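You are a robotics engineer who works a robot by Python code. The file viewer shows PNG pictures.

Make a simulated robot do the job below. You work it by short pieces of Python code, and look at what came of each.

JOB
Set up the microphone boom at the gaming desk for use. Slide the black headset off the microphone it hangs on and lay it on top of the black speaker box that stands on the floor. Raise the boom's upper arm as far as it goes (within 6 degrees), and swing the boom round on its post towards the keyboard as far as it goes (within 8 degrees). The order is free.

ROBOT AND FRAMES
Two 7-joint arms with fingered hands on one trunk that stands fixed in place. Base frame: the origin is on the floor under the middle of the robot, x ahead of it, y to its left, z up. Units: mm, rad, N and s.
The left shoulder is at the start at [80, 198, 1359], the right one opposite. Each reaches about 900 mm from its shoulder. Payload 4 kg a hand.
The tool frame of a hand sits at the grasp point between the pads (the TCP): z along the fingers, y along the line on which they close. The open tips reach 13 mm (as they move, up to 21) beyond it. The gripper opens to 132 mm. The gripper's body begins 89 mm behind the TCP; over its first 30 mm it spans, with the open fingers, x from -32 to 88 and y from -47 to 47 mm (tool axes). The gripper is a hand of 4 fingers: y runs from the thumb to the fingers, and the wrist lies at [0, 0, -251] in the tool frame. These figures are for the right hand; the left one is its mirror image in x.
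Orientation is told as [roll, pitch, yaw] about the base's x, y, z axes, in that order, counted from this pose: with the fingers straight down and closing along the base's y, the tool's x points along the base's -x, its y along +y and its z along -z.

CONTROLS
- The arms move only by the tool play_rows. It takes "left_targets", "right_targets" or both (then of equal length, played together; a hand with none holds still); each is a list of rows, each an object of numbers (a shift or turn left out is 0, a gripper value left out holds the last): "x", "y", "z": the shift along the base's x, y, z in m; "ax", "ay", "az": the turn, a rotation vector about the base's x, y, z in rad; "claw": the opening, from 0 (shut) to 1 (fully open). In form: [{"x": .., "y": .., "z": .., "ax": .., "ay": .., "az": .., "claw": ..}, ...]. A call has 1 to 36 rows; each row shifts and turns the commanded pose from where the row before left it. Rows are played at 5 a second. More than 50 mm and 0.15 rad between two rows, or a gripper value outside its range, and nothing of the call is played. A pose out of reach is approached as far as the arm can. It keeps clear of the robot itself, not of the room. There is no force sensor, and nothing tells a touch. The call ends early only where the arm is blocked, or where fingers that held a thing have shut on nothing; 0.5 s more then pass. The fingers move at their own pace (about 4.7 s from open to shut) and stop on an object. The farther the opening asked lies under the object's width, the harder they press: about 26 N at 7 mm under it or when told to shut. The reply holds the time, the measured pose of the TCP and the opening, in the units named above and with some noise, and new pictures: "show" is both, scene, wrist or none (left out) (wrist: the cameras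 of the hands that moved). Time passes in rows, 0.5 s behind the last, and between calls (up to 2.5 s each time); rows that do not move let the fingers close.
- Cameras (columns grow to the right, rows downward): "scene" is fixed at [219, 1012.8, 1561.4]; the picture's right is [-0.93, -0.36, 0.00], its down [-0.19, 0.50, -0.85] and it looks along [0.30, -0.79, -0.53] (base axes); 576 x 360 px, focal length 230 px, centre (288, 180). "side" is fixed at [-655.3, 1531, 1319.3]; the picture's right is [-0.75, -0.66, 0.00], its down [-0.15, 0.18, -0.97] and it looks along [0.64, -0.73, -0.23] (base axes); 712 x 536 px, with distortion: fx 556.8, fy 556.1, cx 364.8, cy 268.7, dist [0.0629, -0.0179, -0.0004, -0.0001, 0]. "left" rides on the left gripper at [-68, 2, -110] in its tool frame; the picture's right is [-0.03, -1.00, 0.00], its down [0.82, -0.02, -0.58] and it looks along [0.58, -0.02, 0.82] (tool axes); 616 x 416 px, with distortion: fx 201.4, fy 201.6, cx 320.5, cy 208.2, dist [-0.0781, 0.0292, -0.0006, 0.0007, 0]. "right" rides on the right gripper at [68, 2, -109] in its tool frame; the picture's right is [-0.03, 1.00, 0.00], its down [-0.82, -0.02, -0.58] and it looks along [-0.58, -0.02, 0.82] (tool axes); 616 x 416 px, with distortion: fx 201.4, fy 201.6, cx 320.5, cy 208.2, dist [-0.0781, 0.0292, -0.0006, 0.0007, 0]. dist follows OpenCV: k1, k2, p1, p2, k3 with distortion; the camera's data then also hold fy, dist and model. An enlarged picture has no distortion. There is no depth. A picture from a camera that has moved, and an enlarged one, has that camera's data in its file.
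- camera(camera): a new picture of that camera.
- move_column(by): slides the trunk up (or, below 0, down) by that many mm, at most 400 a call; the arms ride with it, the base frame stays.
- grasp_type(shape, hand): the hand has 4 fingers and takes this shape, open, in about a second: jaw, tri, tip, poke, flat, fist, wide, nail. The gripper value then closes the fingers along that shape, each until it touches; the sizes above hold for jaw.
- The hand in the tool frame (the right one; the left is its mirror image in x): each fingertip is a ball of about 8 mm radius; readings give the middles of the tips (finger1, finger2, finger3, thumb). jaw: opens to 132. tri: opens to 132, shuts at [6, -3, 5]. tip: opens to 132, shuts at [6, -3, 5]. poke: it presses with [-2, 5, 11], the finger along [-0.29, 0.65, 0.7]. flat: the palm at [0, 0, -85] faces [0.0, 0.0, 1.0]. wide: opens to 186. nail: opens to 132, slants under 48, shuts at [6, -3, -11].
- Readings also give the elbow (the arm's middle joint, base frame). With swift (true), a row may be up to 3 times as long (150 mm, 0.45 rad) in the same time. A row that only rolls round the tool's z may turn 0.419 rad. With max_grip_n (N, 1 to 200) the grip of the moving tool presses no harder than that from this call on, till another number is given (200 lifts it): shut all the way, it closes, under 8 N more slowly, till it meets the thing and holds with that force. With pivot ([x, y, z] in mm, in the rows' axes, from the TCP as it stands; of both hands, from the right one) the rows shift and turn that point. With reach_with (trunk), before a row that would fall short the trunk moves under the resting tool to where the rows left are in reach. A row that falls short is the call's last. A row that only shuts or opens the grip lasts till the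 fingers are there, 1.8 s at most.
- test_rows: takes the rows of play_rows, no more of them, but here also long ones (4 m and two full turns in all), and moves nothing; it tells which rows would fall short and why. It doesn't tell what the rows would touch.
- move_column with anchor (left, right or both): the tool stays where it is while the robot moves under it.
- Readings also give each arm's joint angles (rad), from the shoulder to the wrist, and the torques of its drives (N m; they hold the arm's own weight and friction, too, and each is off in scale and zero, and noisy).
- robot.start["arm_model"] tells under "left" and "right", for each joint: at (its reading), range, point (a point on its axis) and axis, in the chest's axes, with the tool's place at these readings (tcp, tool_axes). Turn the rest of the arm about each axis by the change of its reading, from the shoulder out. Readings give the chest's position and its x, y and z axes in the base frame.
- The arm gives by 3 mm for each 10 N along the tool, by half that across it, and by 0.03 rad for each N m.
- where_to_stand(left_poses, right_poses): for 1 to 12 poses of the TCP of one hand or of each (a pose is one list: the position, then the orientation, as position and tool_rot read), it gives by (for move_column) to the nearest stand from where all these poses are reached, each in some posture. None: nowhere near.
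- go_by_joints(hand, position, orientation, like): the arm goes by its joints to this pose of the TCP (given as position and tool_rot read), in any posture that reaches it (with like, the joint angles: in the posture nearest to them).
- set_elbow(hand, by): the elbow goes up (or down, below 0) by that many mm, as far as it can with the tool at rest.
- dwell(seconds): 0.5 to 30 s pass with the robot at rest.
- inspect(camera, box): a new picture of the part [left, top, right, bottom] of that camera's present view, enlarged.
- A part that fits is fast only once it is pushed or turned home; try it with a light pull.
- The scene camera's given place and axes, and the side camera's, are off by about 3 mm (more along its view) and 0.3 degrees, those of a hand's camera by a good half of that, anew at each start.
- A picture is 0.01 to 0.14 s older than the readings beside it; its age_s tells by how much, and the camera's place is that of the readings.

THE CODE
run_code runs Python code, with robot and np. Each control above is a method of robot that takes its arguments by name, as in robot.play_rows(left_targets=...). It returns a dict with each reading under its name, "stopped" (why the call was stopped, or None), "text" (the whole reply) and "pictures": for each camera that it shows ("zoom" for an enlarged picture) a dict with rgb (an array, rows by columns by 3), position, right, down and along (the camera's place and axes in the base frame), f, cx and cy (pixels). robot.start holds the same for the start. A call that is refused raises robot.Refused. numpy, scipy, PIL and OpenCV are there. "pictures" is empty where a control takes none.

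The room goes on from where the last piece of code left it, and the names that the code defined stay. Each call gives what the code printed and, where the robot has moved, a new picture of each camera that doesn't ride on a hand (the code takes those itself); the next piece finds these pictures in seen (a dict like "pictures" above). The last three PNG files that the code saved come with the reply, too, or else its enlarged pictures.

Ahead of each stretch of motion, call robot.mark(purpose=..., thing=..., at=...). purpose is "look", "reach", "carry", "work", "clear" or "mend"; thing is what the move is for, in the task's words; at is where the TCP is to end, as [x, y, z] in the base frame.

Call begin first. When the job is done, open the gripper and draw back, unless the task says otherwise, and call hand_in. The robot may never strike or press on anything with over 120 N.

Request:
begin()

```text
The code runs in /workdir/runs/start0.
time: 0.0
left_position: [645.5, 405.9, 1300.8]
left_tool_rot: [0.002, 0.0, -0.003]
left_gripper_width: 131.9
left_shape: jaw
left_fingertips: [[-18.5, 74.1, 4.9], [19.1, 74.5, 4.4], [18.0, -73.9, 5.7], [-18.7, -73.7, 4.6]]
left_joint angles: [0.353, 1.531, 0.468, 0.023, 1.155, -2.709, 2.374]
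left_joint torques: [-1.29, 23.95, 8.78, 5.07, 0.29, -0.01, 0.02]
left_elbow: [365.1, 300.9, 1452.7]
right_position: [681.1, -196.7, 1102.9]
right_tool_rot: [0.001, 0.0, 0.0]
right_gripper_width: 131.9
right_shape: jaw
right_fingertips: [[18.2, 73.9, 5.2], [-18.1, 73.9, 4.9], [-18.3, -73.6, 4.8], [18.6, -74.1, 5.4]]
right_joint angles: [0.0, 0.953, 0.34, 0.749, 1.922, 2.78, 0.351]
right_joint torques: [-0.2, 21.27, 12.4, 5.6, 0.02, -0.01, -0.07]
right_elbow: [390.8, -199.4, 1249.7]
trunk travel left (down, up): [-769.0, 71.0]
chest position: [6.1, 0.7, 1359.3]
chest axes: [[1.0, 0.0, -0.004], [0.0, 1.0, -0.0007], [0.004, 0.0007, 1.0]]
at 0 s; pictures: scene, side
```

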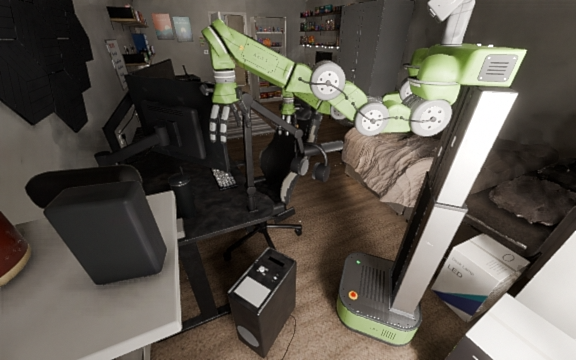

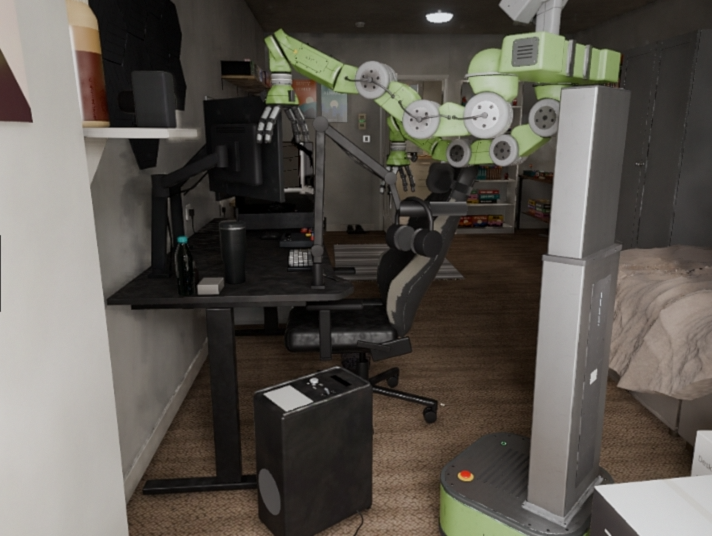

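```python
print(robot.start.keys())
print(robot.start['arm_model'])
from PIL import Image
def save(p,name,gamma=1.0,scale=1):
    a=p['rgb'].astype(float)/255
    a=(a**gamma*255).astype(np.uint8)
    im=Image.fromarray(a)
    if scale!=1: im=im.resize((int(im.width*scale),int(im.height*scale)),Image.LANCZOS)
    im.save(name)
r=robot.inspect(camera='side',box=[290,100,470,310]); z1=r['pictures']['zoom']; save(z1,'a.png',0.55)
print({k:v for k,v in z1.items() if k!='rgb'}, z1['rgb'].shape)
r=robot.inspect(camera='scene',box=[215,80,355,225]); z2=r['pictures']['zoom']; save(z2,'b.png',0.55)
print({k:v for k,v in z2.items() if k!='rgb'}, z2['rgb'].shape)
r=robot.camera(camera='left'); l0=r['pictures']['left']; save(l0,'c.png',0.6,2)
print({k:v for k,v in l0.items() if k!='rgb'})
```

```text
dict_keys(['stopped', 'text', 'time', 'left_position', 'left_tool_rot', 'left_gripper_width', 'left_shape', 'left_fingertips', 'left_joint angles', 'left_joint torques', 'left_elbow', 'right_position', 'right_tool_rot', 'right_gripper_width', 'right_shape', 'right_fingertips', 'right_joint angles', 'right_joint torques', 'right_elbow', 'trunk travel left (down, up)', 'chest position', 'chest axes', 'pictures', 'arm_model'])
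{'left': {'at': [0.35273, 1.5303, 0.46792, 0.02251, 1.15611, -2.70875, 2.37365], 'range': [[-1.8675, 1.8675], [-1.15192, 2.16421], [-0.45379, 1.65806], [0.03491, 2.56563], [-2.86234, 2.86234], [-2.86234, 2.86234], [-3.00197, 3.00197]], 'point': [[74.1, 196.5, 100.6], [74.5, 196.6, 0.6], [232.0, 254.6, -5.5], [361.0, 302.1, 97.4], [458.2, 337.9, 107.8], [633.2, 402.4, 198.8], [633.8, 402.6, 128.8]], 'axis': [[-0.004, -0.0007, 1.0], [0.3454, -0.9385, 0.0007], [0.3454, -0.9385, 0.0007], [0.3454, -0.9385, 0.0007], [-0.8433, -0.3107, -0.4385], [-0.6276, -0.6024, 0.4932], [-0.0084, -0.0028, 1.0]], 'slides': [False, False, False, False, False, False, False], 'tcp': [635.3, 403.1, -52.5], 'tool_axes': [[-1.0, 0.0009, -0.0084], [0.0009, 1.0, 0.0028], [0.0084, 0.0028, -1.0]]}, 'right': {'at': [0.0, 0.95347, 0.33982, 0.74962, 1.92143, 2.78031, 0.35081], 'range': [[-1.8675, 1.8675], [-1.15192, 2.16421], [-0.45379, 1.65806], [0.03491, 2.56563], [-2.86234, 2.86234], [-2.86234, 2.86234], [-3.00197, 3.00197]], 'point': [[74.1, -198.5, 100.4], [74.5, -198.5, 0.3], [211.9, -198.4, -96.4], [383.3, -198.4, -107.0], [486.6, -198.4, -94.3], [671.0, -198.4, 0.7], [671.6, -198.4, -69.3]], 'axis': [[0.004, 0.0007, -1.0], [0.0001, -1.0, -0.0007], [0.0001, -1.0, -0.0007], [0.0001, -1.0, -0.0007], [0.8889, -0.0003, 0.4582], [0.8172, 0.2978, -0.4935], [0.0078, 0.0012, -1.0]], 'slides': [False, False, False, False, False, False, False], 'tcp': [673.0, -198.1, -250.6], 'tool_axes': [[-1.0, 0.0005, -0.0078], [0.0005, 1.0, 0.0012], [0.0078, 0.0012, -1.0]]}}
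{'position': array([-655.3, 1531. , 1319.3]), 'right': array([-0.7533, -0.6577,  0.    ]), 'down': array([-0.1546,  0.177 , -0.972 ]), 'along': array([ 0.6392, -0.7322, -0.235 ]), 'f': 1433.6, 'cx': 316.9, 'cy': 432.2, 'age_s': 0.099} (539, 712, 3)
{'position': array([ 219. , 1012.8, 1561.4]), 'right': array([-0.933 , -0.3599,  0.    ]), 'down': array([-0.1917,  0.497 , -0.8463]), 'along': array([ 0.3046, -0.7896, -0.5327]), 'f': 570.9, 'cx': 295.4, 'cy': 248.3, 'age_s': 0.067} (360, 576, 3)
{'position': array([ 713.1,  405.6, 1410.4]), 'right': array([ 0.0261, -0.9997, -0.0021]), 'down': array([-0.8171, -0.0226,  0.576 ]), 'along': array([-0.5758, -0.0134, -0.8175]), 'f': 201.4, 'cx': 320.5, 'cy': 208.2, 'fy': 201.6, 'dist': array([-0.0781,  0.0292, -0.0006,  0.0007,  0.    ]), 'model': 'radial', 'age_s': 0.051}
at 0 s; pictures: a.png, b.png, c.png
```

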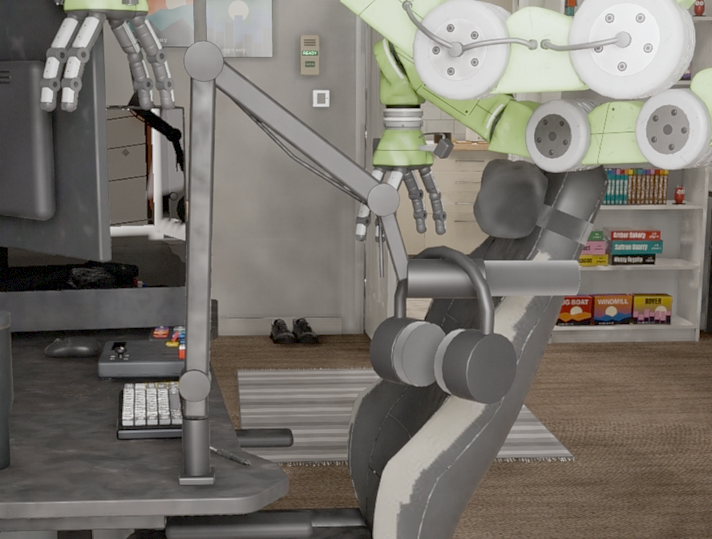

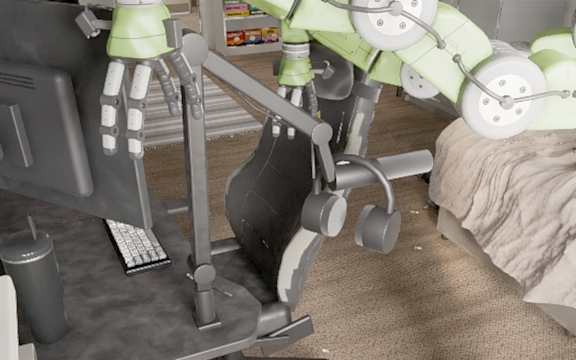

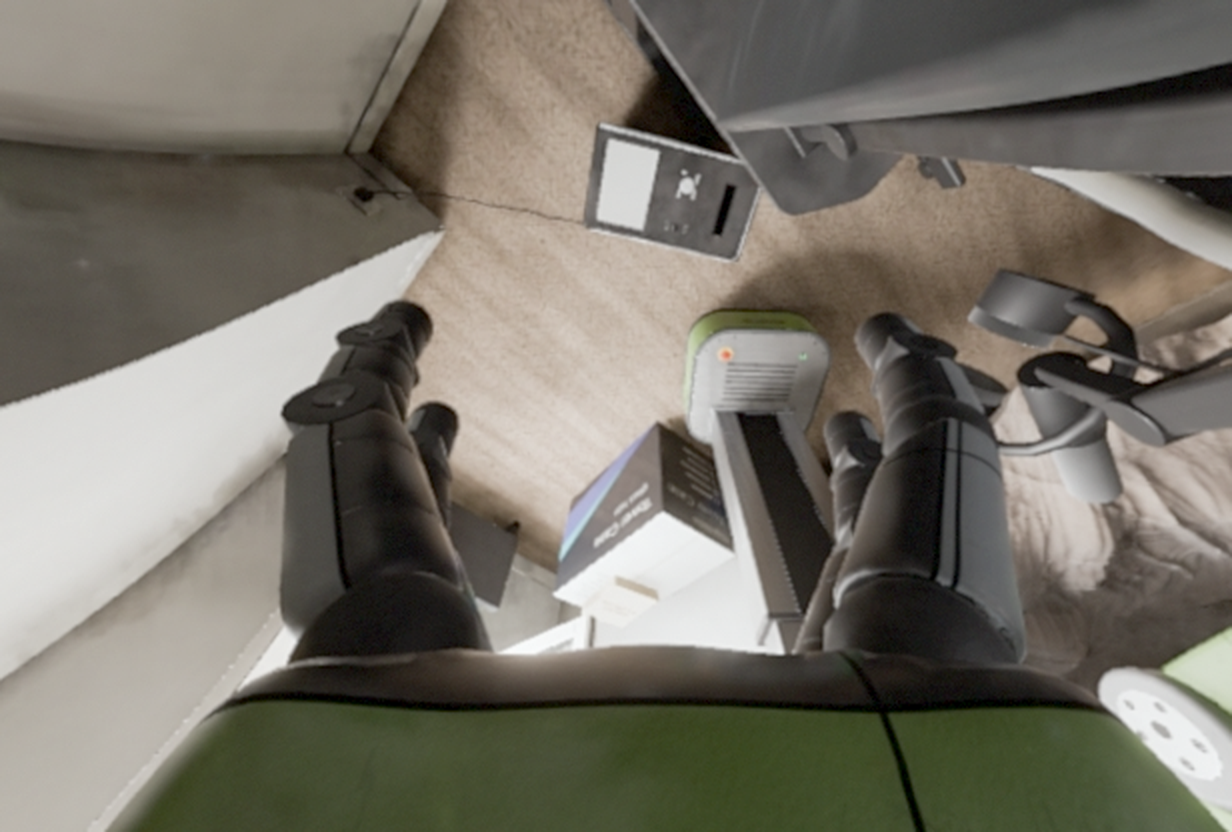

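```python
r=robot.inspect(camera='side',box=[370,165,480,265]); z3=r['pictures']['zoom']; save(z3,'a.png',0.5,1.5)
print({k:v for k,v in z3.items() if k!='rgb'}, z3['rgb'].shape)
r=robot.inspect(camera='scene',box=[275,120,355,190]); z4=r['pictures']['zoom']; save(z4,'b.png',0.5,2)
print({k:v for k,v in z4.items() if k!='rgb'}, z4['rgb'].shape)
r=robot.camera(camera='right'); r0=r['pictures']['right']; save(r0,'c.png',0.6,2)
print({k:v for k,v in r0.items() if k!='rgb'})
```

```text
{'position': array([-655.3, 1531. , 1319.3]), 'right': array([-0.7533, -0.6577,  0.    ]), 'down': array([-0.1546,  0.177 , -0.972 ]), 'along': array([ 0.6392, -0.7322, -0.235 ]), 'f': 3003.3, 'cx': 31.9, 'cy': 558.6, 'age_s': 0.099} (539, 712, 3)
{'position': array([ 219. , 1012.8, 1561.4]), 'right': array([-0.933 , -0.3599,  0.    ]), 'down': array([-0.1917,  0.497 , -0.8463]), 'along': array([ 0.3046, -0.7896, -0.5327]), 'f': 1182.6, 'cx': 149.1, 'cy': 308.6, 'age_s': 0.067} (360, 576, 3)
{'position': array([ 613.3, -194.6, 1212.7]), 'right': array([2.570e-02, 9.997e-01, 5.000e-04]), 'down': array([ 0.816 , -0.0214,  0.5777]), 'along': array([ 0.5775, -0.0145, -0.8163]), 'f': 201.4, 'cx': 320.5, 'cy': 208.2, 'fy': 201.6, 'dist': array([-0.0781,  0.0292, -0.0006,  0.0007,  0.    ]), 'model': 'radial', 'age_s': 0.034}
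at 0 s; pictures: a.png, b.png, c.png
```

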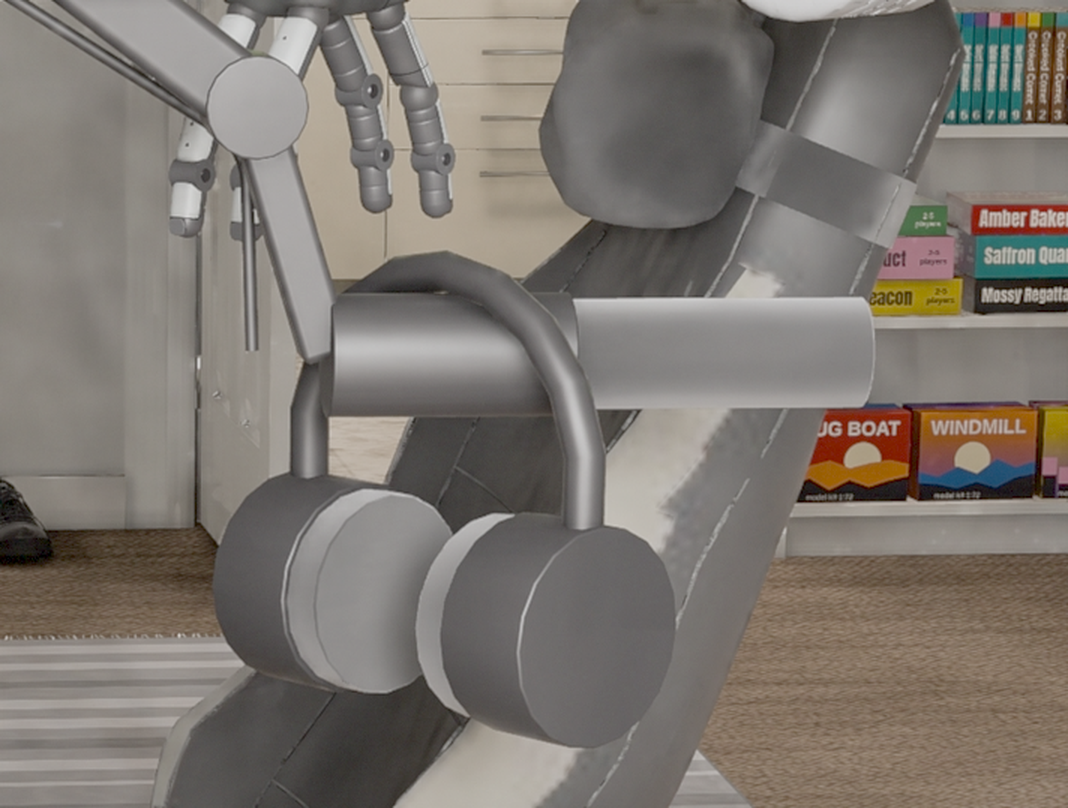

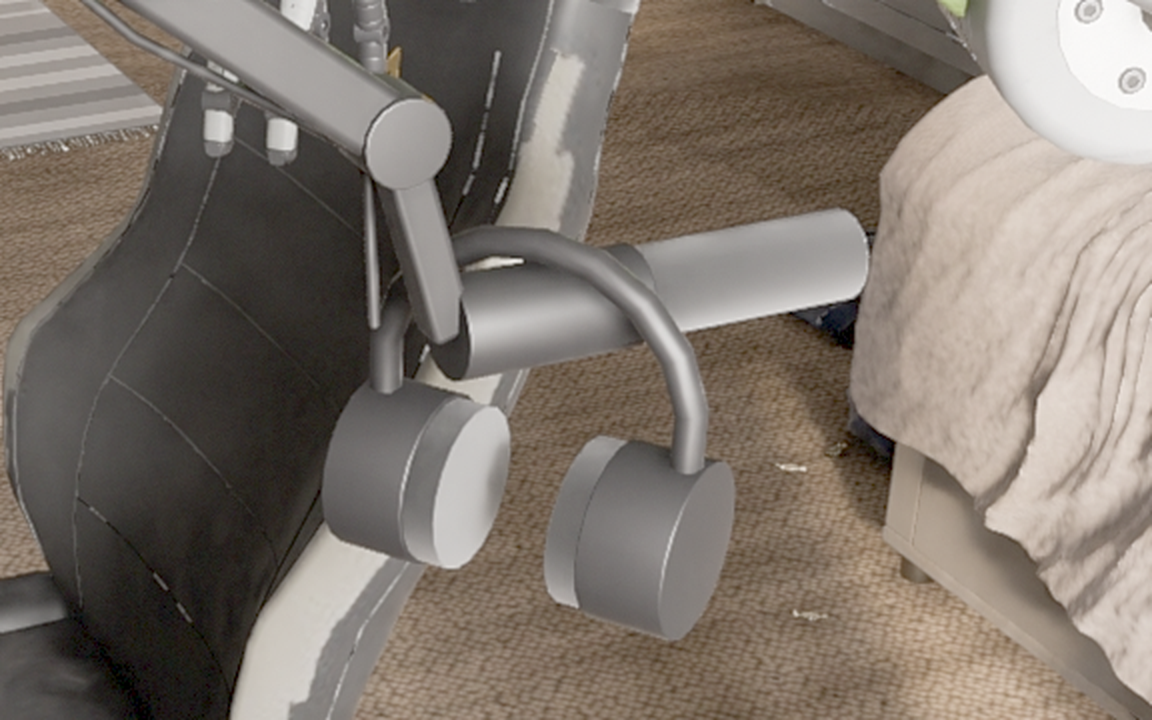

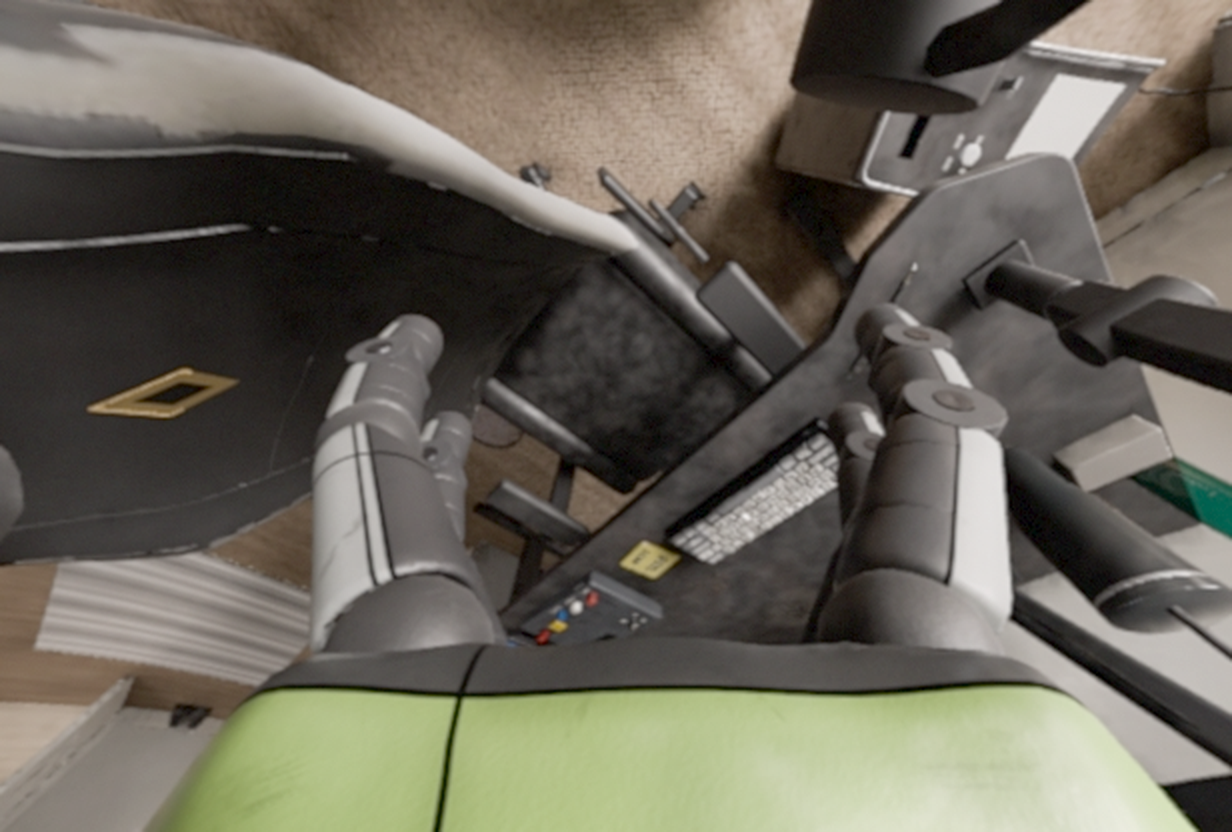

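```python
import cv2
from scipy.spatial.transform import Rotation as Rot
from scipy.optimize import least_squares
np.set_printoptions(precision=3,suppress=True,linewidth=150)
def ray(p,u,v):
    if p.get('dist') is not None:
        K=np.array([[p['f'],0,p['cx']],[0,p.get('fy',p['f']),p['cy']],[0,0,1]])
        x,y=cv2.undistortPointsIter(np.array([[[u,v]]],float),K,np.array(p['dist']),None,None,(3,100,1e-9))[0,0]
    else:
        x=(u-p['cx'])/p['f']; y=(v-p['cy'])/p['f']
    d=x*np.array(p['right'])+y*np.array(p['down'])+np.array(p['along'])
    return np.array(p['position'],float),d/np.linalg.norm(d)
def proj(p,X):
    X=np.atleast_2d(np.array(X,float))-np.array(p['position'])
    z=X@np.array(p['along']); x=X@np.array(p['right'])/z; y=X@np.array(p['down'])/z
    if p.get('dist') is not None:
        k1,k2,p1,p2,k3=p['dist']; r2=x*x+y*y; s=1+k1*r2+k2*r2*r2+k3*r2**3
        x,y=x*s+2*p1*x*y+p2*(r2+2*x*x), y*s+p1*(r2+2*y*y)+2*p2*x*y
    return np.stack([p['f']*x+p['cx'],p.get('fy',p['f'])*y+p['cy']],1)
def tri(*obs):
    A=np.zeros((3,3));b=np.zeros(3);R=[]
    for p,u,v in obs:
        o,d=ray(p,u,v);M=np.eye(3)-np.outer(d,d);A+=M;b+=M@o;R.append((o,M))
    X=np.linalg.solve(A,b)
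    return X,[round(float(np.linalg.norm(M@(X-o))),1) for o,M in R]
def onz(p,u,v,z):
    o,d=ray(p,u,v);return o+d*(z-o[2])/d[2]
print('elbow face',tri((z1,203,61),(z2,195,49)))
print('head joint face',tri((z3,257/1.5,107/1.5),(z4,408/2,143/2)))
print('low joint',tri((z1,194,385),(z2,205,273)))
print('post base',tri((z1,197,478),(z2,207,321),(r0,997/2,274/2)))
print('mic end',tri((z3,868/1.5,352/1.5),(z4,852/2,253/2),(l0,1097/2,487/2)))
print('mic start',tri((z3,330/1.5,355/1.5),(z4,450/2,330/2),(l0,1050/2,372/2)))
print('band near root',tri((z3,585/1.5,527/1.5),(z4,688/2,468/2)))
print('band far root',tri((z3,309/1.5,476/1.5),(z4,387/2,388/2)))
print('near cup outer',tri((z3,597/1.5,637/1.5),(z4,700/2,550/2)))
print('far cup inner',tri((z3,385/1.5,594/1.5),(z4,472/2,486/2)))
print('band top',tri((z3,445/1.5,270/1.5),(z4,540/2,246/2)))
r=robot.inspect(camera='side',box=[230,350,400,536]); z5=r['pictures']['zoom']; save(z5,'a.png',0.6,1.5)
r=robot.inspect(camera='scene',box=[215,235,315,320]); z6=r['pictures']['zoom']; save(z6,'b.png',0.6,2)
r=robot.inspect(camera='left',box=[280,45,400,145]); z7=r['pictures']['zoom']; save(z7,'c.png',0.7,2)
```

```text
elbow face (array([ 701.148,  200.593, 1348.673]), [1.7, 1.7])
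head joint face (array([ 542.699,   27.918, 1169.855]), [3.3, 3.3])
low joint (array([713.674, 217.232, 926.637]), [2.1, 2.1])
post base (array([737.865, 191.176, 783.224]), [4.9, 4.8, 1.7])
mic end (array([ 367.908, -188.456, 1058.22 ]), [4.2, 5.8, 2.6])
mic start (array([ 534.297,  -16.507, 1060.517]), [3.3, 5.4, 2.3])
band near root (array([409.619, -29.019, 997.841]), [3.8, 3.8])
band far root (array([578.381, -56.571, 998.837]), [3.8, 3.8])
near cup outer (array([399.417, -26.352, 953.087]), [2.8, 2.8])
far cup inner (array([527.479, -48.278, 953.052]), [2.7, 2.7])
band top (array([ 496.15 ,  -43.986, 1097.995]), [4.1, 4.1])
at 0 s; pictures: a.png, b.png, c.png
```

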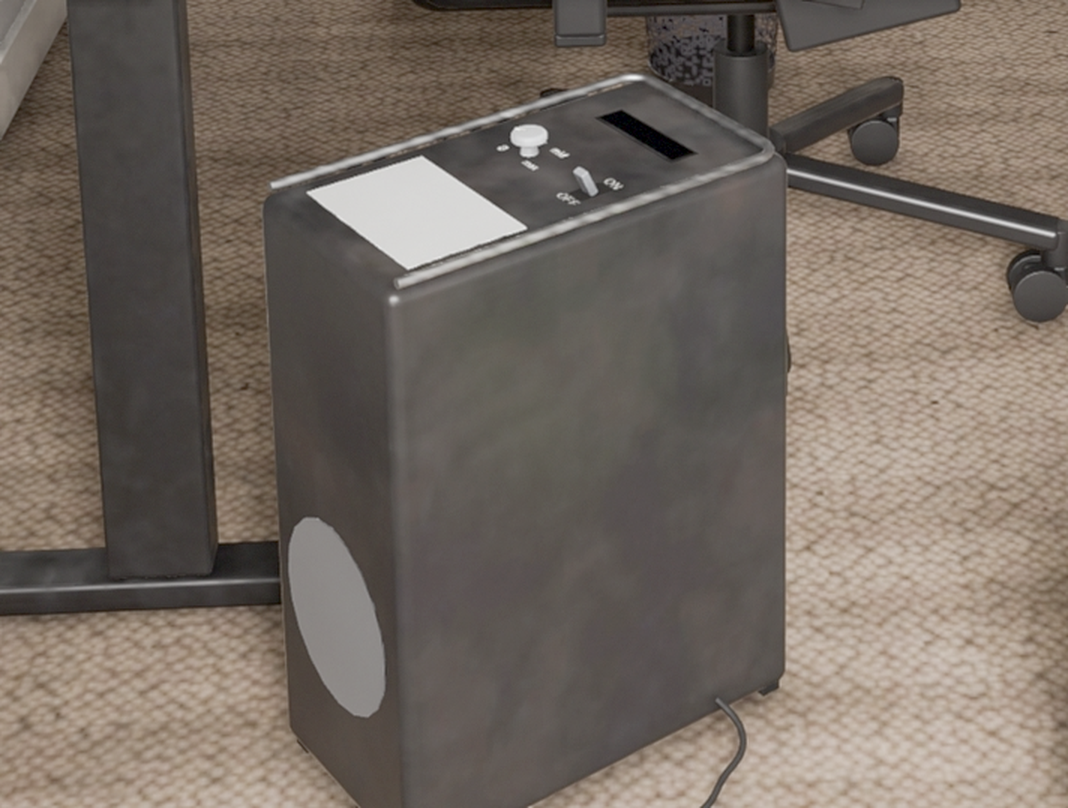

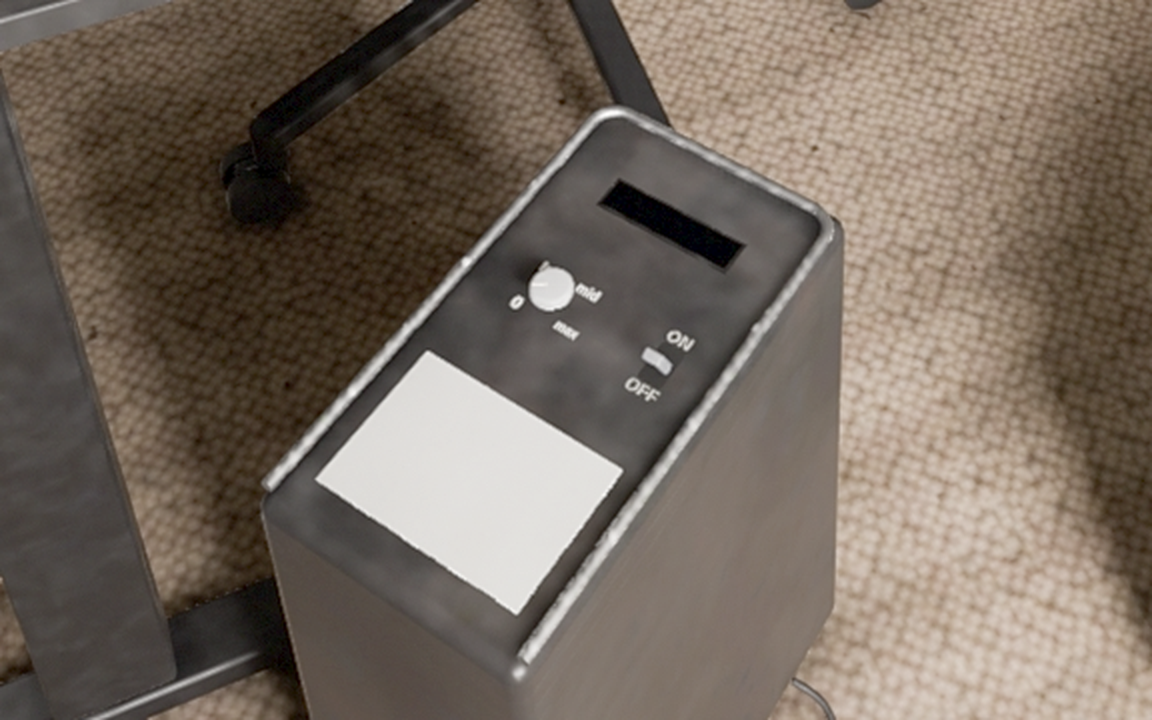

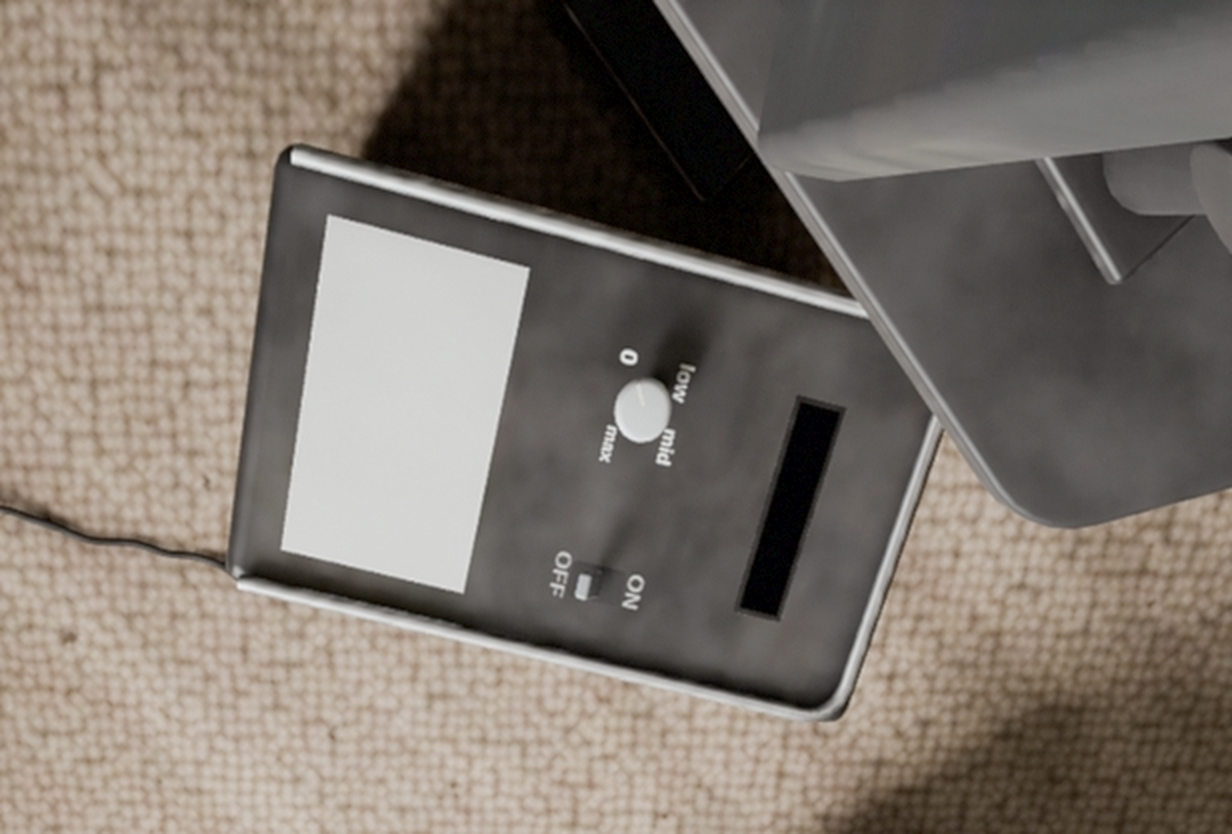

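```python
P={}
def T(name,a,b,c=None):
    obs=[(z5,a[0]/1.5,a[1]/1.5),(z6,b[0]/2,b[1]/2)]
    if c: obs.append((z7,c[0]/2,c[1]/2))
    X,e=tri(*obs);P[name]=X;print(name,X,e)
T('w1',(307,191),(316,479),(328,215))
T('w2',(421,156),(428,351),(530,268))
T('w3',(527,229),(623,469),(464,593))
T('w4',(408,270),(517,614),(281,549))
T('knob',(529,132),(551,287),(642,411))
T('switch',(581,170),(655,357),(584,585))
T('c1',(272,186),(268,487),(292,155))
T('c4',(397,284),(524,659),(238,582))
T('c3',(775,152),(832,220),(838,716))
T('c2',(635,76),(612,109))
T('d1',(597,116),(598,204),(799,396))
T('d3',(696,153),(747,245),(780,621))
```

```text
w1 [713.998 473.299 480.315] [4.1, 6.5, 3.5]
w2 [695.537 374.815 479.657] [3.8, 6.2, 3.6]
w3 [548.026 402.656 478.475] [3.2, 5.4, 3.3]
w4 [566.844 501.556 478.257] [3.6, 5.7, 3.2]
knob [637.505 315.495 496.608] [4.0, 6.5, 3.3]
switch [555.977 338.982 498.478] [4.3, 6.7, 3.6]
c1 [736.33  489.178 483.089] [4.3, 6.5, 3.1]
c4 [550.708 524.853 482.835] [3.3, 5.1, 3.0]
c3 [491.057 190.245 481.224] [3.5, 6.9, 4.7]
c2 [660.599 173.372 493.454] [1.9, 1.9]
d1 [644.347 234.085 479.716] [4.4, 6.9, 3.3]
d3 [538.506 229.1   479.338] [3.6, 6.3, 3.9]
at 0 s; pictures: none, as the robot has not moved
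```

```python
def Z(cam,box,name,g=0.55,s=None):
    p=robot.inspect(camera=cam,box=[int(b) for b in box])['pictures']['zoom']
    if name: save(p,name,g,s or (1.5 if cam=='side' else 2))
    return p
z8=Z('side',[255,225,375,315],'a.png')
z9=Z('scene',[205,165,305,230],'b.png')
z10=Z('right',[410,10,616,200],'c.png')
```

```text
at 0 s; pictures: a.png, b.png, c.png
```

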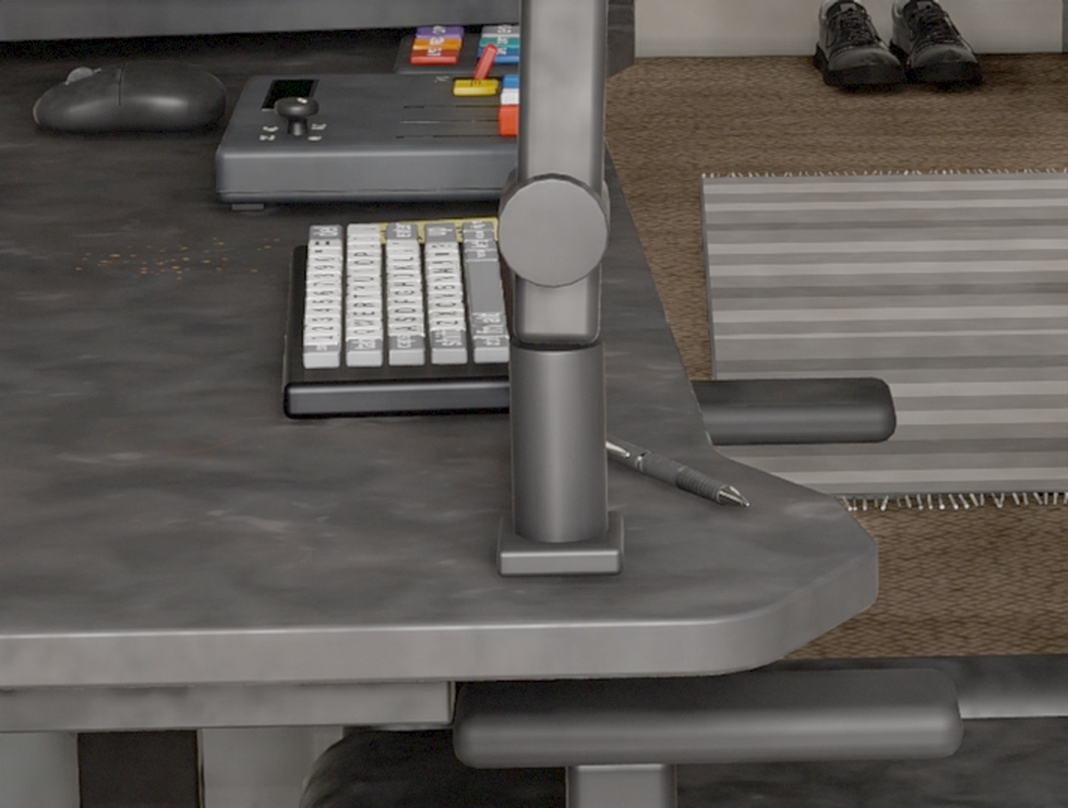

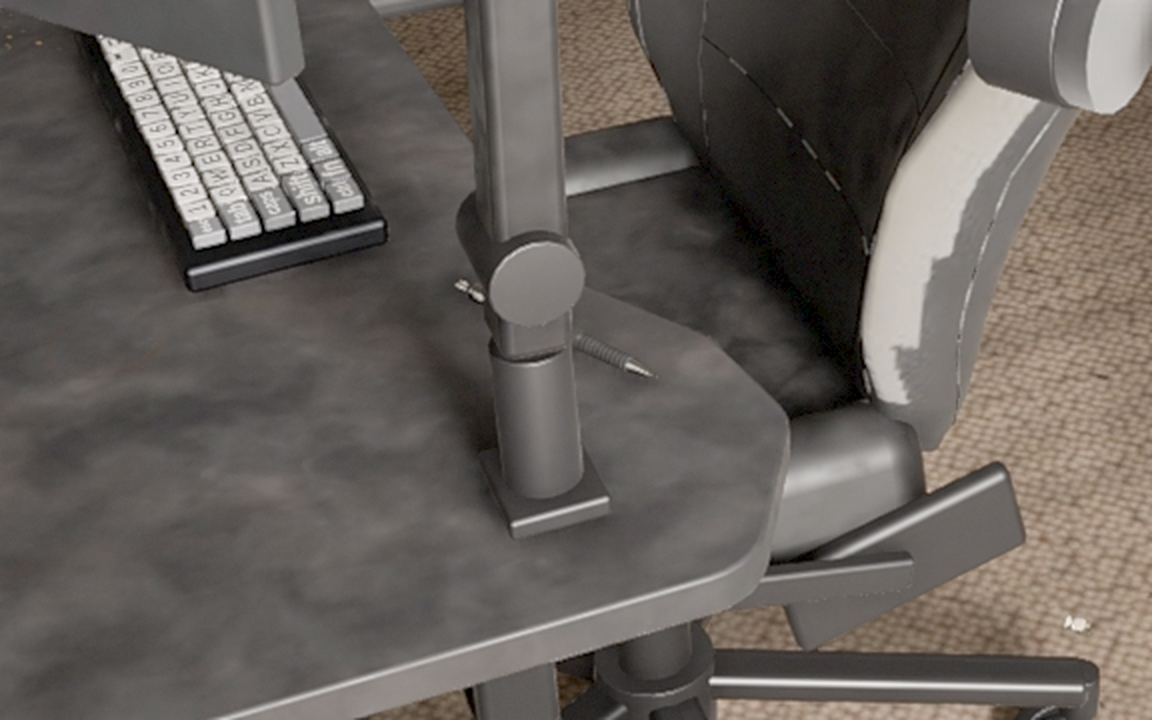

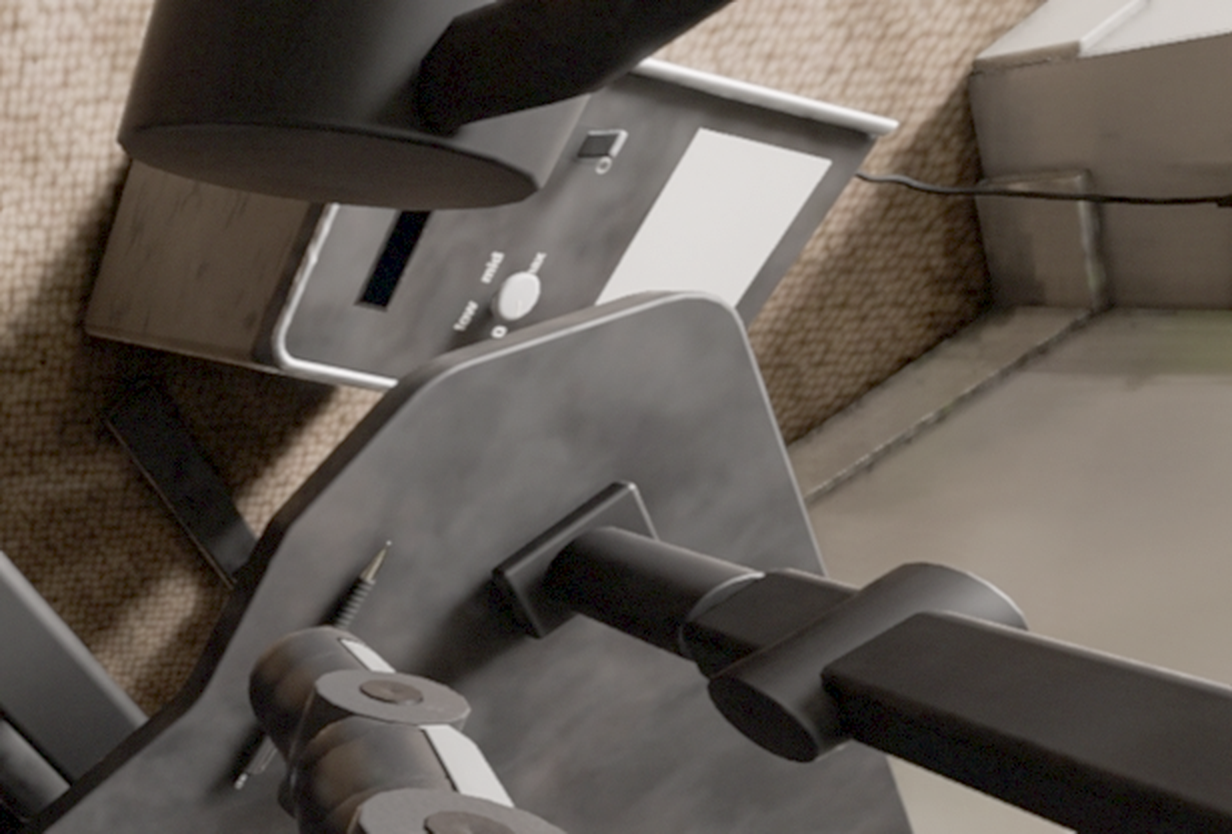

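```python
z11=Z('side',[245,85,365,175],'a.png')
z12=Z('scene',[200,85,300,150],'b.png')
z13=Z('left',[460,120,616,270],'c.png')
```

```text
at 0 s; pictures: a.png, b.png, c.png
```

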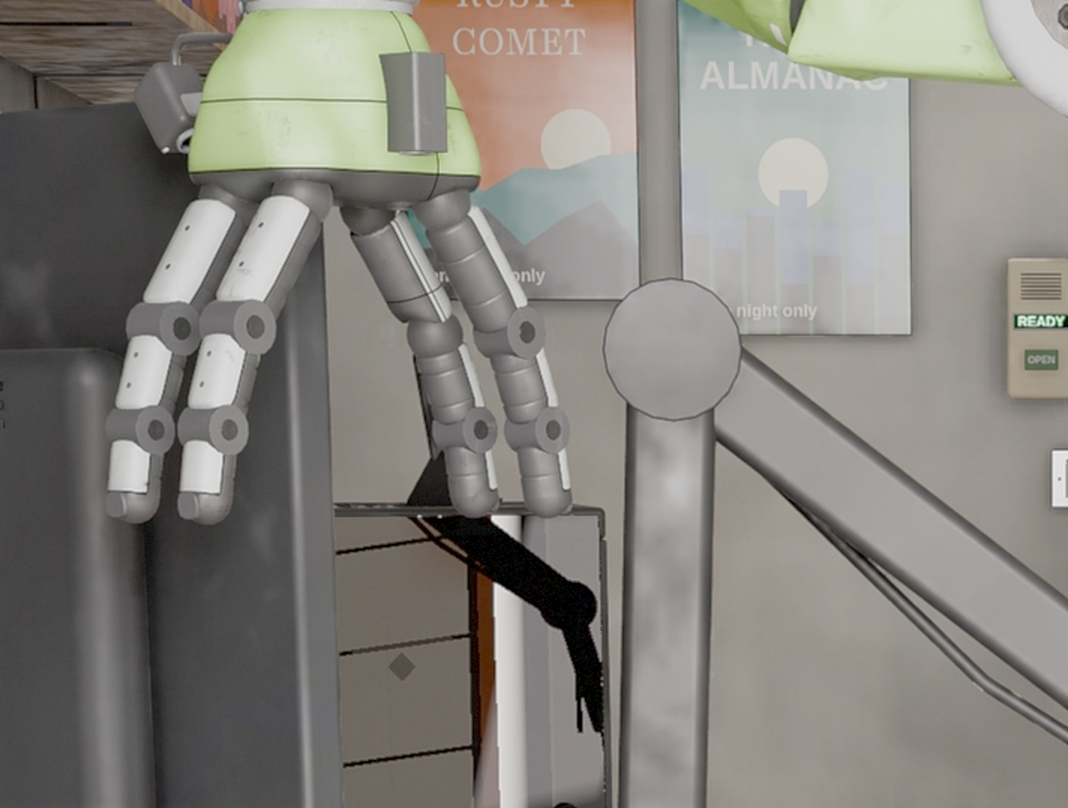

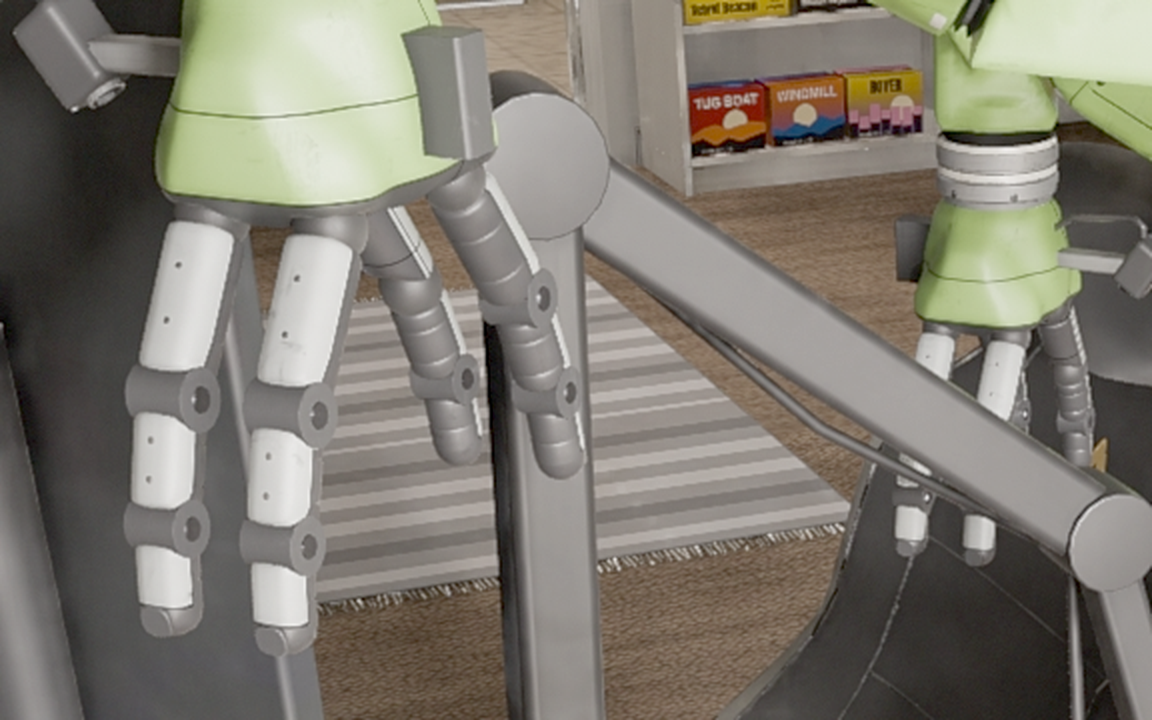

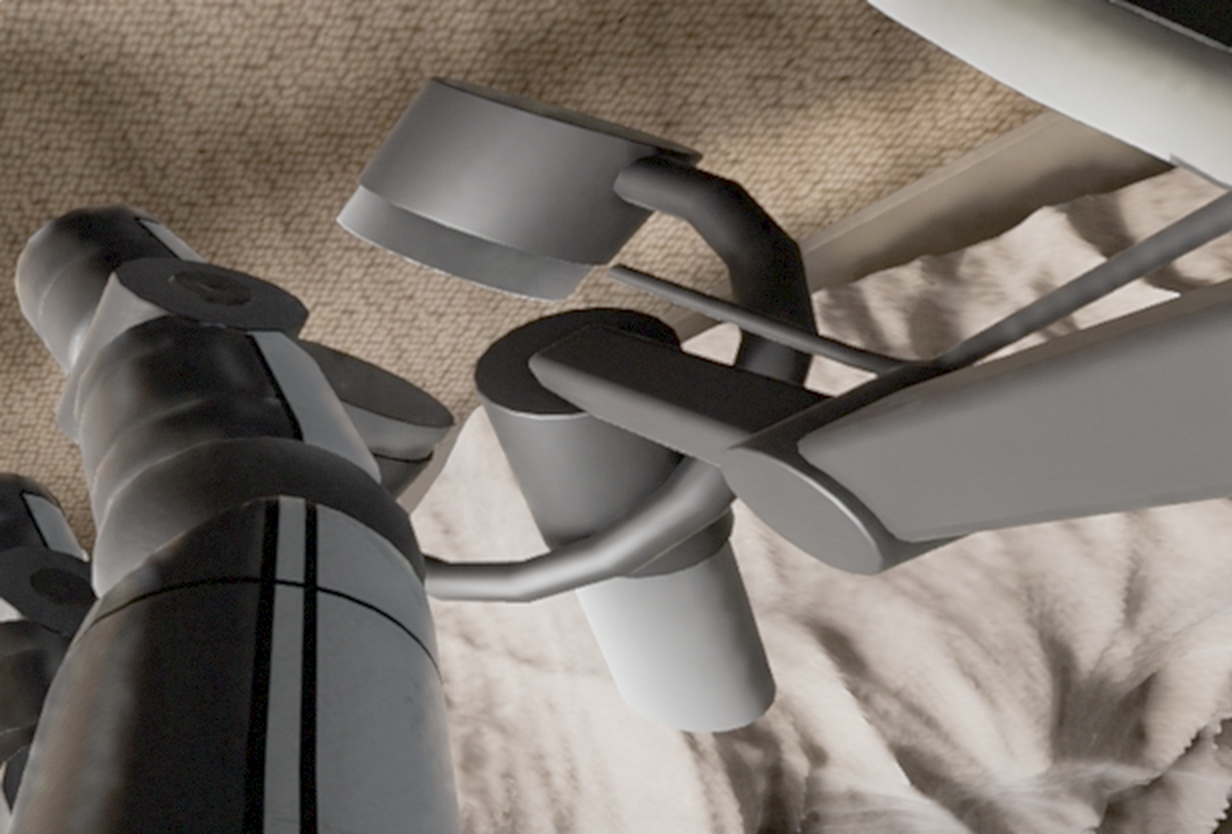

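```python
R0=np.diag([-1.,1,-1])
def rpy2R(r): return Rot.from_euler('xyz',r).as_matrix()@R0
def R2rpy(R): return Rot.from_matrix(R@R0.T).as_euler('xyz')
S=robot.start
Lp=np.array(S['left_position']);LR=rpy2R(S['left_tool_rot']);Rp=np.array(S['right_position']);RR=rpy2R(S['right_tool_rot'])
cam_of={}
for n,ps in dict(side=[z1,z3,z5,z8,z11],scene=[z2,z4,z6,z9,z12],left=[l0,z7,z13],right=[r0,z10]).items():
    for p in ps: p['cam']=n
def o(p,u,v):
    s=1.5 if p['cam']=='side' else 2
    return (p,u/s,v/s)
pts={
'w1':[o(z5,307,191),o(z6,316,479),o(z7,328,215)],
'w2':[o(z5,421,156),o(z6,428,351),o(z7,530,268)],
'w3':[o(z5,527,229),o(z6,623,469),o(z7,464,593),o(z10,700,128)],
'w4':[o(z5,408,270),o(z6,517,614),o(z7,281,549),o(z10,832,161)],
'knob':[o(z5,529,131),o(z6,551,286),o(z7,642,411),o(z10,520,296)],
'switch':[o(z5,581,170),o(z6,655,357),o(z7,582,586),o(z10,620,142)],
'c1':[o(z5,272,186),o(z6,268,487),o(z7,292,155)],
'c4':[o(z5,397,284),o(z6,524,659),o(z7,238,582),o(z10,893,127)],
'pentip':[o(z8,749,506),o(z9,657,377),o(z10,390,542)],
'plate1':[o(z8,621,551),o(z9,608,499),o(z10,632,485),o(z7,1118,281)],
'plate2':[o(z8,499,553),o(z9,511,522)],
'lowface':[o(z8,553,231),o(z9,538,283)],
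'elbowface':[o(z11,671,349),o(z12,548,167)],
'headface':[o(z3,257,107),o(z4,408,143),o(z13,804,510)],
'cableend':[o(z3,251,349),o(z4,375,326),o(z13,611,272)],
'tug':[o(z3,862,458),o(z12,735,124)],
'wind':[o(z3,974,456),o(z12,808,114)],
}
known=[(Lp+LR@[-18.3,74,5],[o(z11,133,498),o(z12,172,607)]),
(Lp+LR@[18.3,74,5],[o(z11,206,499),o(z12,286,625)]),
(Lp+LR@[-18.3,-74,5],[o(z11,474,494),o(z12,458,441)]),
(Lp+LR@[18.3,-74,5],[o(z11,547,495),o(z12,560,454)]),
(Rp+RR@[-18.3,74,5],[o(z3,185,222),o(z4,218,143),o(z12,911,542)]),
(Rp+RR@[18.3,74,5],[o(z4,282,150),o(z12,979,551)]),
(Rp+RR@[-18.3,-74,5],[o(z3,376,198)]),
(Rp+RR@[18.3,-74,5],[o(z3,437,202)]),
]
cams=['side','scene','left','right']
def corr(p,c):
    q=dict(p);M=np.stack([p['right'],p['down'],p['along']],1)
    U,_,Vt=np.linalg.svd(M);M=U@Vt
    M2=M@Rot.from_rotvec(c[3:]).as_matrix()
    q['position']=np.array(p['position'])+M@c[:3];q['right'],q['down'],q['along']=M2.T
    return q
names=list(pts)
X0=np.array([tri(*pts[n])[0] for n in names])
def res(x):
    C={n:x[6*i:6*i+6] for i,n in enumerate(cams)};X=x[24:].reshape(-1,3);r=[]
    for n in cams:
        k=1 if n in('side','scene') else .6
        r+=list(C[n]/np.array([3*k,3*k,5*k,.005*k,.005*k,.005*k]))
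    for Xi,n in zip(X,names):
        for p,u,v in pts[n]: r+=list((proj(corr(p,C[p['cam']]),Xi)[0]-[u,v])/0.8)
    for Xi,ob in known:
        for p,u,v in ob: r+=list((proj(corr(p,C[p['cam']]),Xi)[0]-[u,v])/1.5)
    return np.array(r)
sol=least_squares(res,np.r_[np.zeros(24),X0.ravel()],loss='soft_l1',x_scale='jac')
CC={n:sol.x[6*i:6*i+6] for i,n in enumerate(cams)}
for n in cams: print(n,CC[n][:3],np.degrees(CC[n][3:]))
print(np.sqrt(np.mean(sol.fun**2)),np.abs(sol.fun).max())
for n,X in zip(names,sol.x[24:].reshape(-1,3)): P[n]=X;print(n,X)
def cp(p): return corr(p,CC[p['cam']])
def ctri(*obs): return tri(*[(cp(p),u,v) for p,u,v in obs])
print('mic end',ctri(o(z3,868,352),o(z4,852,253)))
print('mic start',ctri(o(z3,330,355),o(z4,450,330),o(z13,578,362)))
print('band near root',ctri(o(z3,585,527),o(z4,688,468)))
print('band far root',ctri(o(z3,309,476),o(z4,387,388),o(z13,632,183)))
print('near cup outer',ctri(o(z3,597,637),o(z4,700,550)))
print('far cup inner',ctri(o(z3,385,594),o(z4,472,486)))
```

```text
side [-0.202  0.388 -1.583] [-0.108  0.039 -0.01 ]
scene [-0.741 -1.006  2.809] [0.185 0.159 0.103]
left [-0.193  0.489  1.592] [ 0.011 -0.11   0.057]
right [-0.689 -0.794  0.219] [ 0.071 -0.05  -0.152]
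0.43957301185589354 1.675137889209637
w1 [713.749 471.244 479.076]
w2 [694.979 372.676 478.38 ]
w3 [547.513 401.062 477.531]
w4 [566.627 499.825 477.18 ]
knob [636.95  313.421 496.008]
switch [555.236 337.85  497.612]
c1 [736.283 487.147 481.833]
c4 [550.495 523.243 481.978]
pentip [725.982  91.291 784.766]
plate1 [701.669 190.639 790.124]
plate2 [736.991 223.008 789.902]
lowface [717.95  208.308 920.807]
elbowface [ 704.155  194.058 1346.79 ]
headface [ 544.925   19.678 1168.116]
cableend [ 569.098   -8.204 1059.929]
tug [ 3170.119 -4897.279   169.257]
wind [ 3034.244 -5025.705   172.653]
mic end (array([ 362.484, -181.479, 1060.166]), [0.6, 0.6])
mic start (array([ 533.673,  -19.419, 1059.17 ]), [0.5, 0.9, 0.5])
band near root (array([411.267, -37.795, 995.092]), [0.4, 0.4])
band far root (array([580.897, -66.373, 996.142]), [0.3, 0.4, 0.6])
near cup outer (array([401.109, -35.356, 950.011]), [0.5, 0.5])
far cup inner (array([530.218, -58.43 , 949.653]), [0.9, 0.9])
at 0 s; pictures: none, as the robot has not moved
```

```python
from PIL import ImageDraw
def unit(v): v=np.array(v,float);return v/np.linalg.norm(v)
def circ(c,ax,r,n=48):
    ax=unit(ax);u=unit(np.cross(ax,[0.1,0.2,1] if abs(ax[2])<.9 else [1,0,0]));v=np.cross(ax,u)
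    t=np.linspace(0,2*np.pi,n)[:,None];return np.array(c)+r*(np.cos(t)*u+np.sin(t)*v)
def overlay(p,curves,name,g=0.55,s=None):
    s=s or (1.5 if p['cam']=='side' else 2)
    im=Image.fromarray(((p['rgb']/255.)**g*255).astype(np.uint8));im=im.resize((int(im.width*s),int(im.height*s)),Image.LANCZOS)
    d=ImageDraw.Draw(im);q=cp(p)
    for c in curves:
        c=np.atleast_2d(c)
        if (((c-q['position'])@q['along'])<10).any(): continue
        uv=proj(q,c)*s
        if len(uv)==1: d.ellipse([uv[0,0]-3,uv[0,1]-3,uv[0,0]+3,uv[0,1]+3],outline=(255,0,0))
        else: d.line([tuple(x) for x in uv],fill=(255,0,0),width=1)
    im.save(name)
def headset(C,a,up):
    cs=[]
    for s in(-1,1):
        cs+=[circ(C+s*a*96,a,44),circ(C+s*a*51,a,44),circ(C+s*a*35,a,40)]
    t=np.linspace(0,np.pi,30)[:,None]
    arc=C+up*62+86*np.cos(t)*a+86*np.sin(t)*up
    cs.append(np.vstack([C+86*a+44*up,arc,C-86*a+44*up]))
    return cs
HC=np.array([496.1,-52.1,950.]);Ha=unit([169.6,-28.6,0]);ez=np.array([0,0,1.])
md=unit([362.5-533.7,-181.5+19.4,0]);print(md,np.degrees(np.arctan2(md[1],md[0])))
M0=np.array([533.7,-19.4,1059.5])
mic=[circ(M0,md,26),circ(M0+md*105,md,26),circ(M0+md*236,md,24)]
cs=headset(HC,Ha,ez)+mic
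overlay(z3,cs,'a.png');overlay(z4,cs,'b.png');overlay(z13,cs,'c.png')
```

```text
[-0.726 -0.688  0.   ] -136.5639426830489
at 0 s; pictures: a.png, b.png, c.png
```

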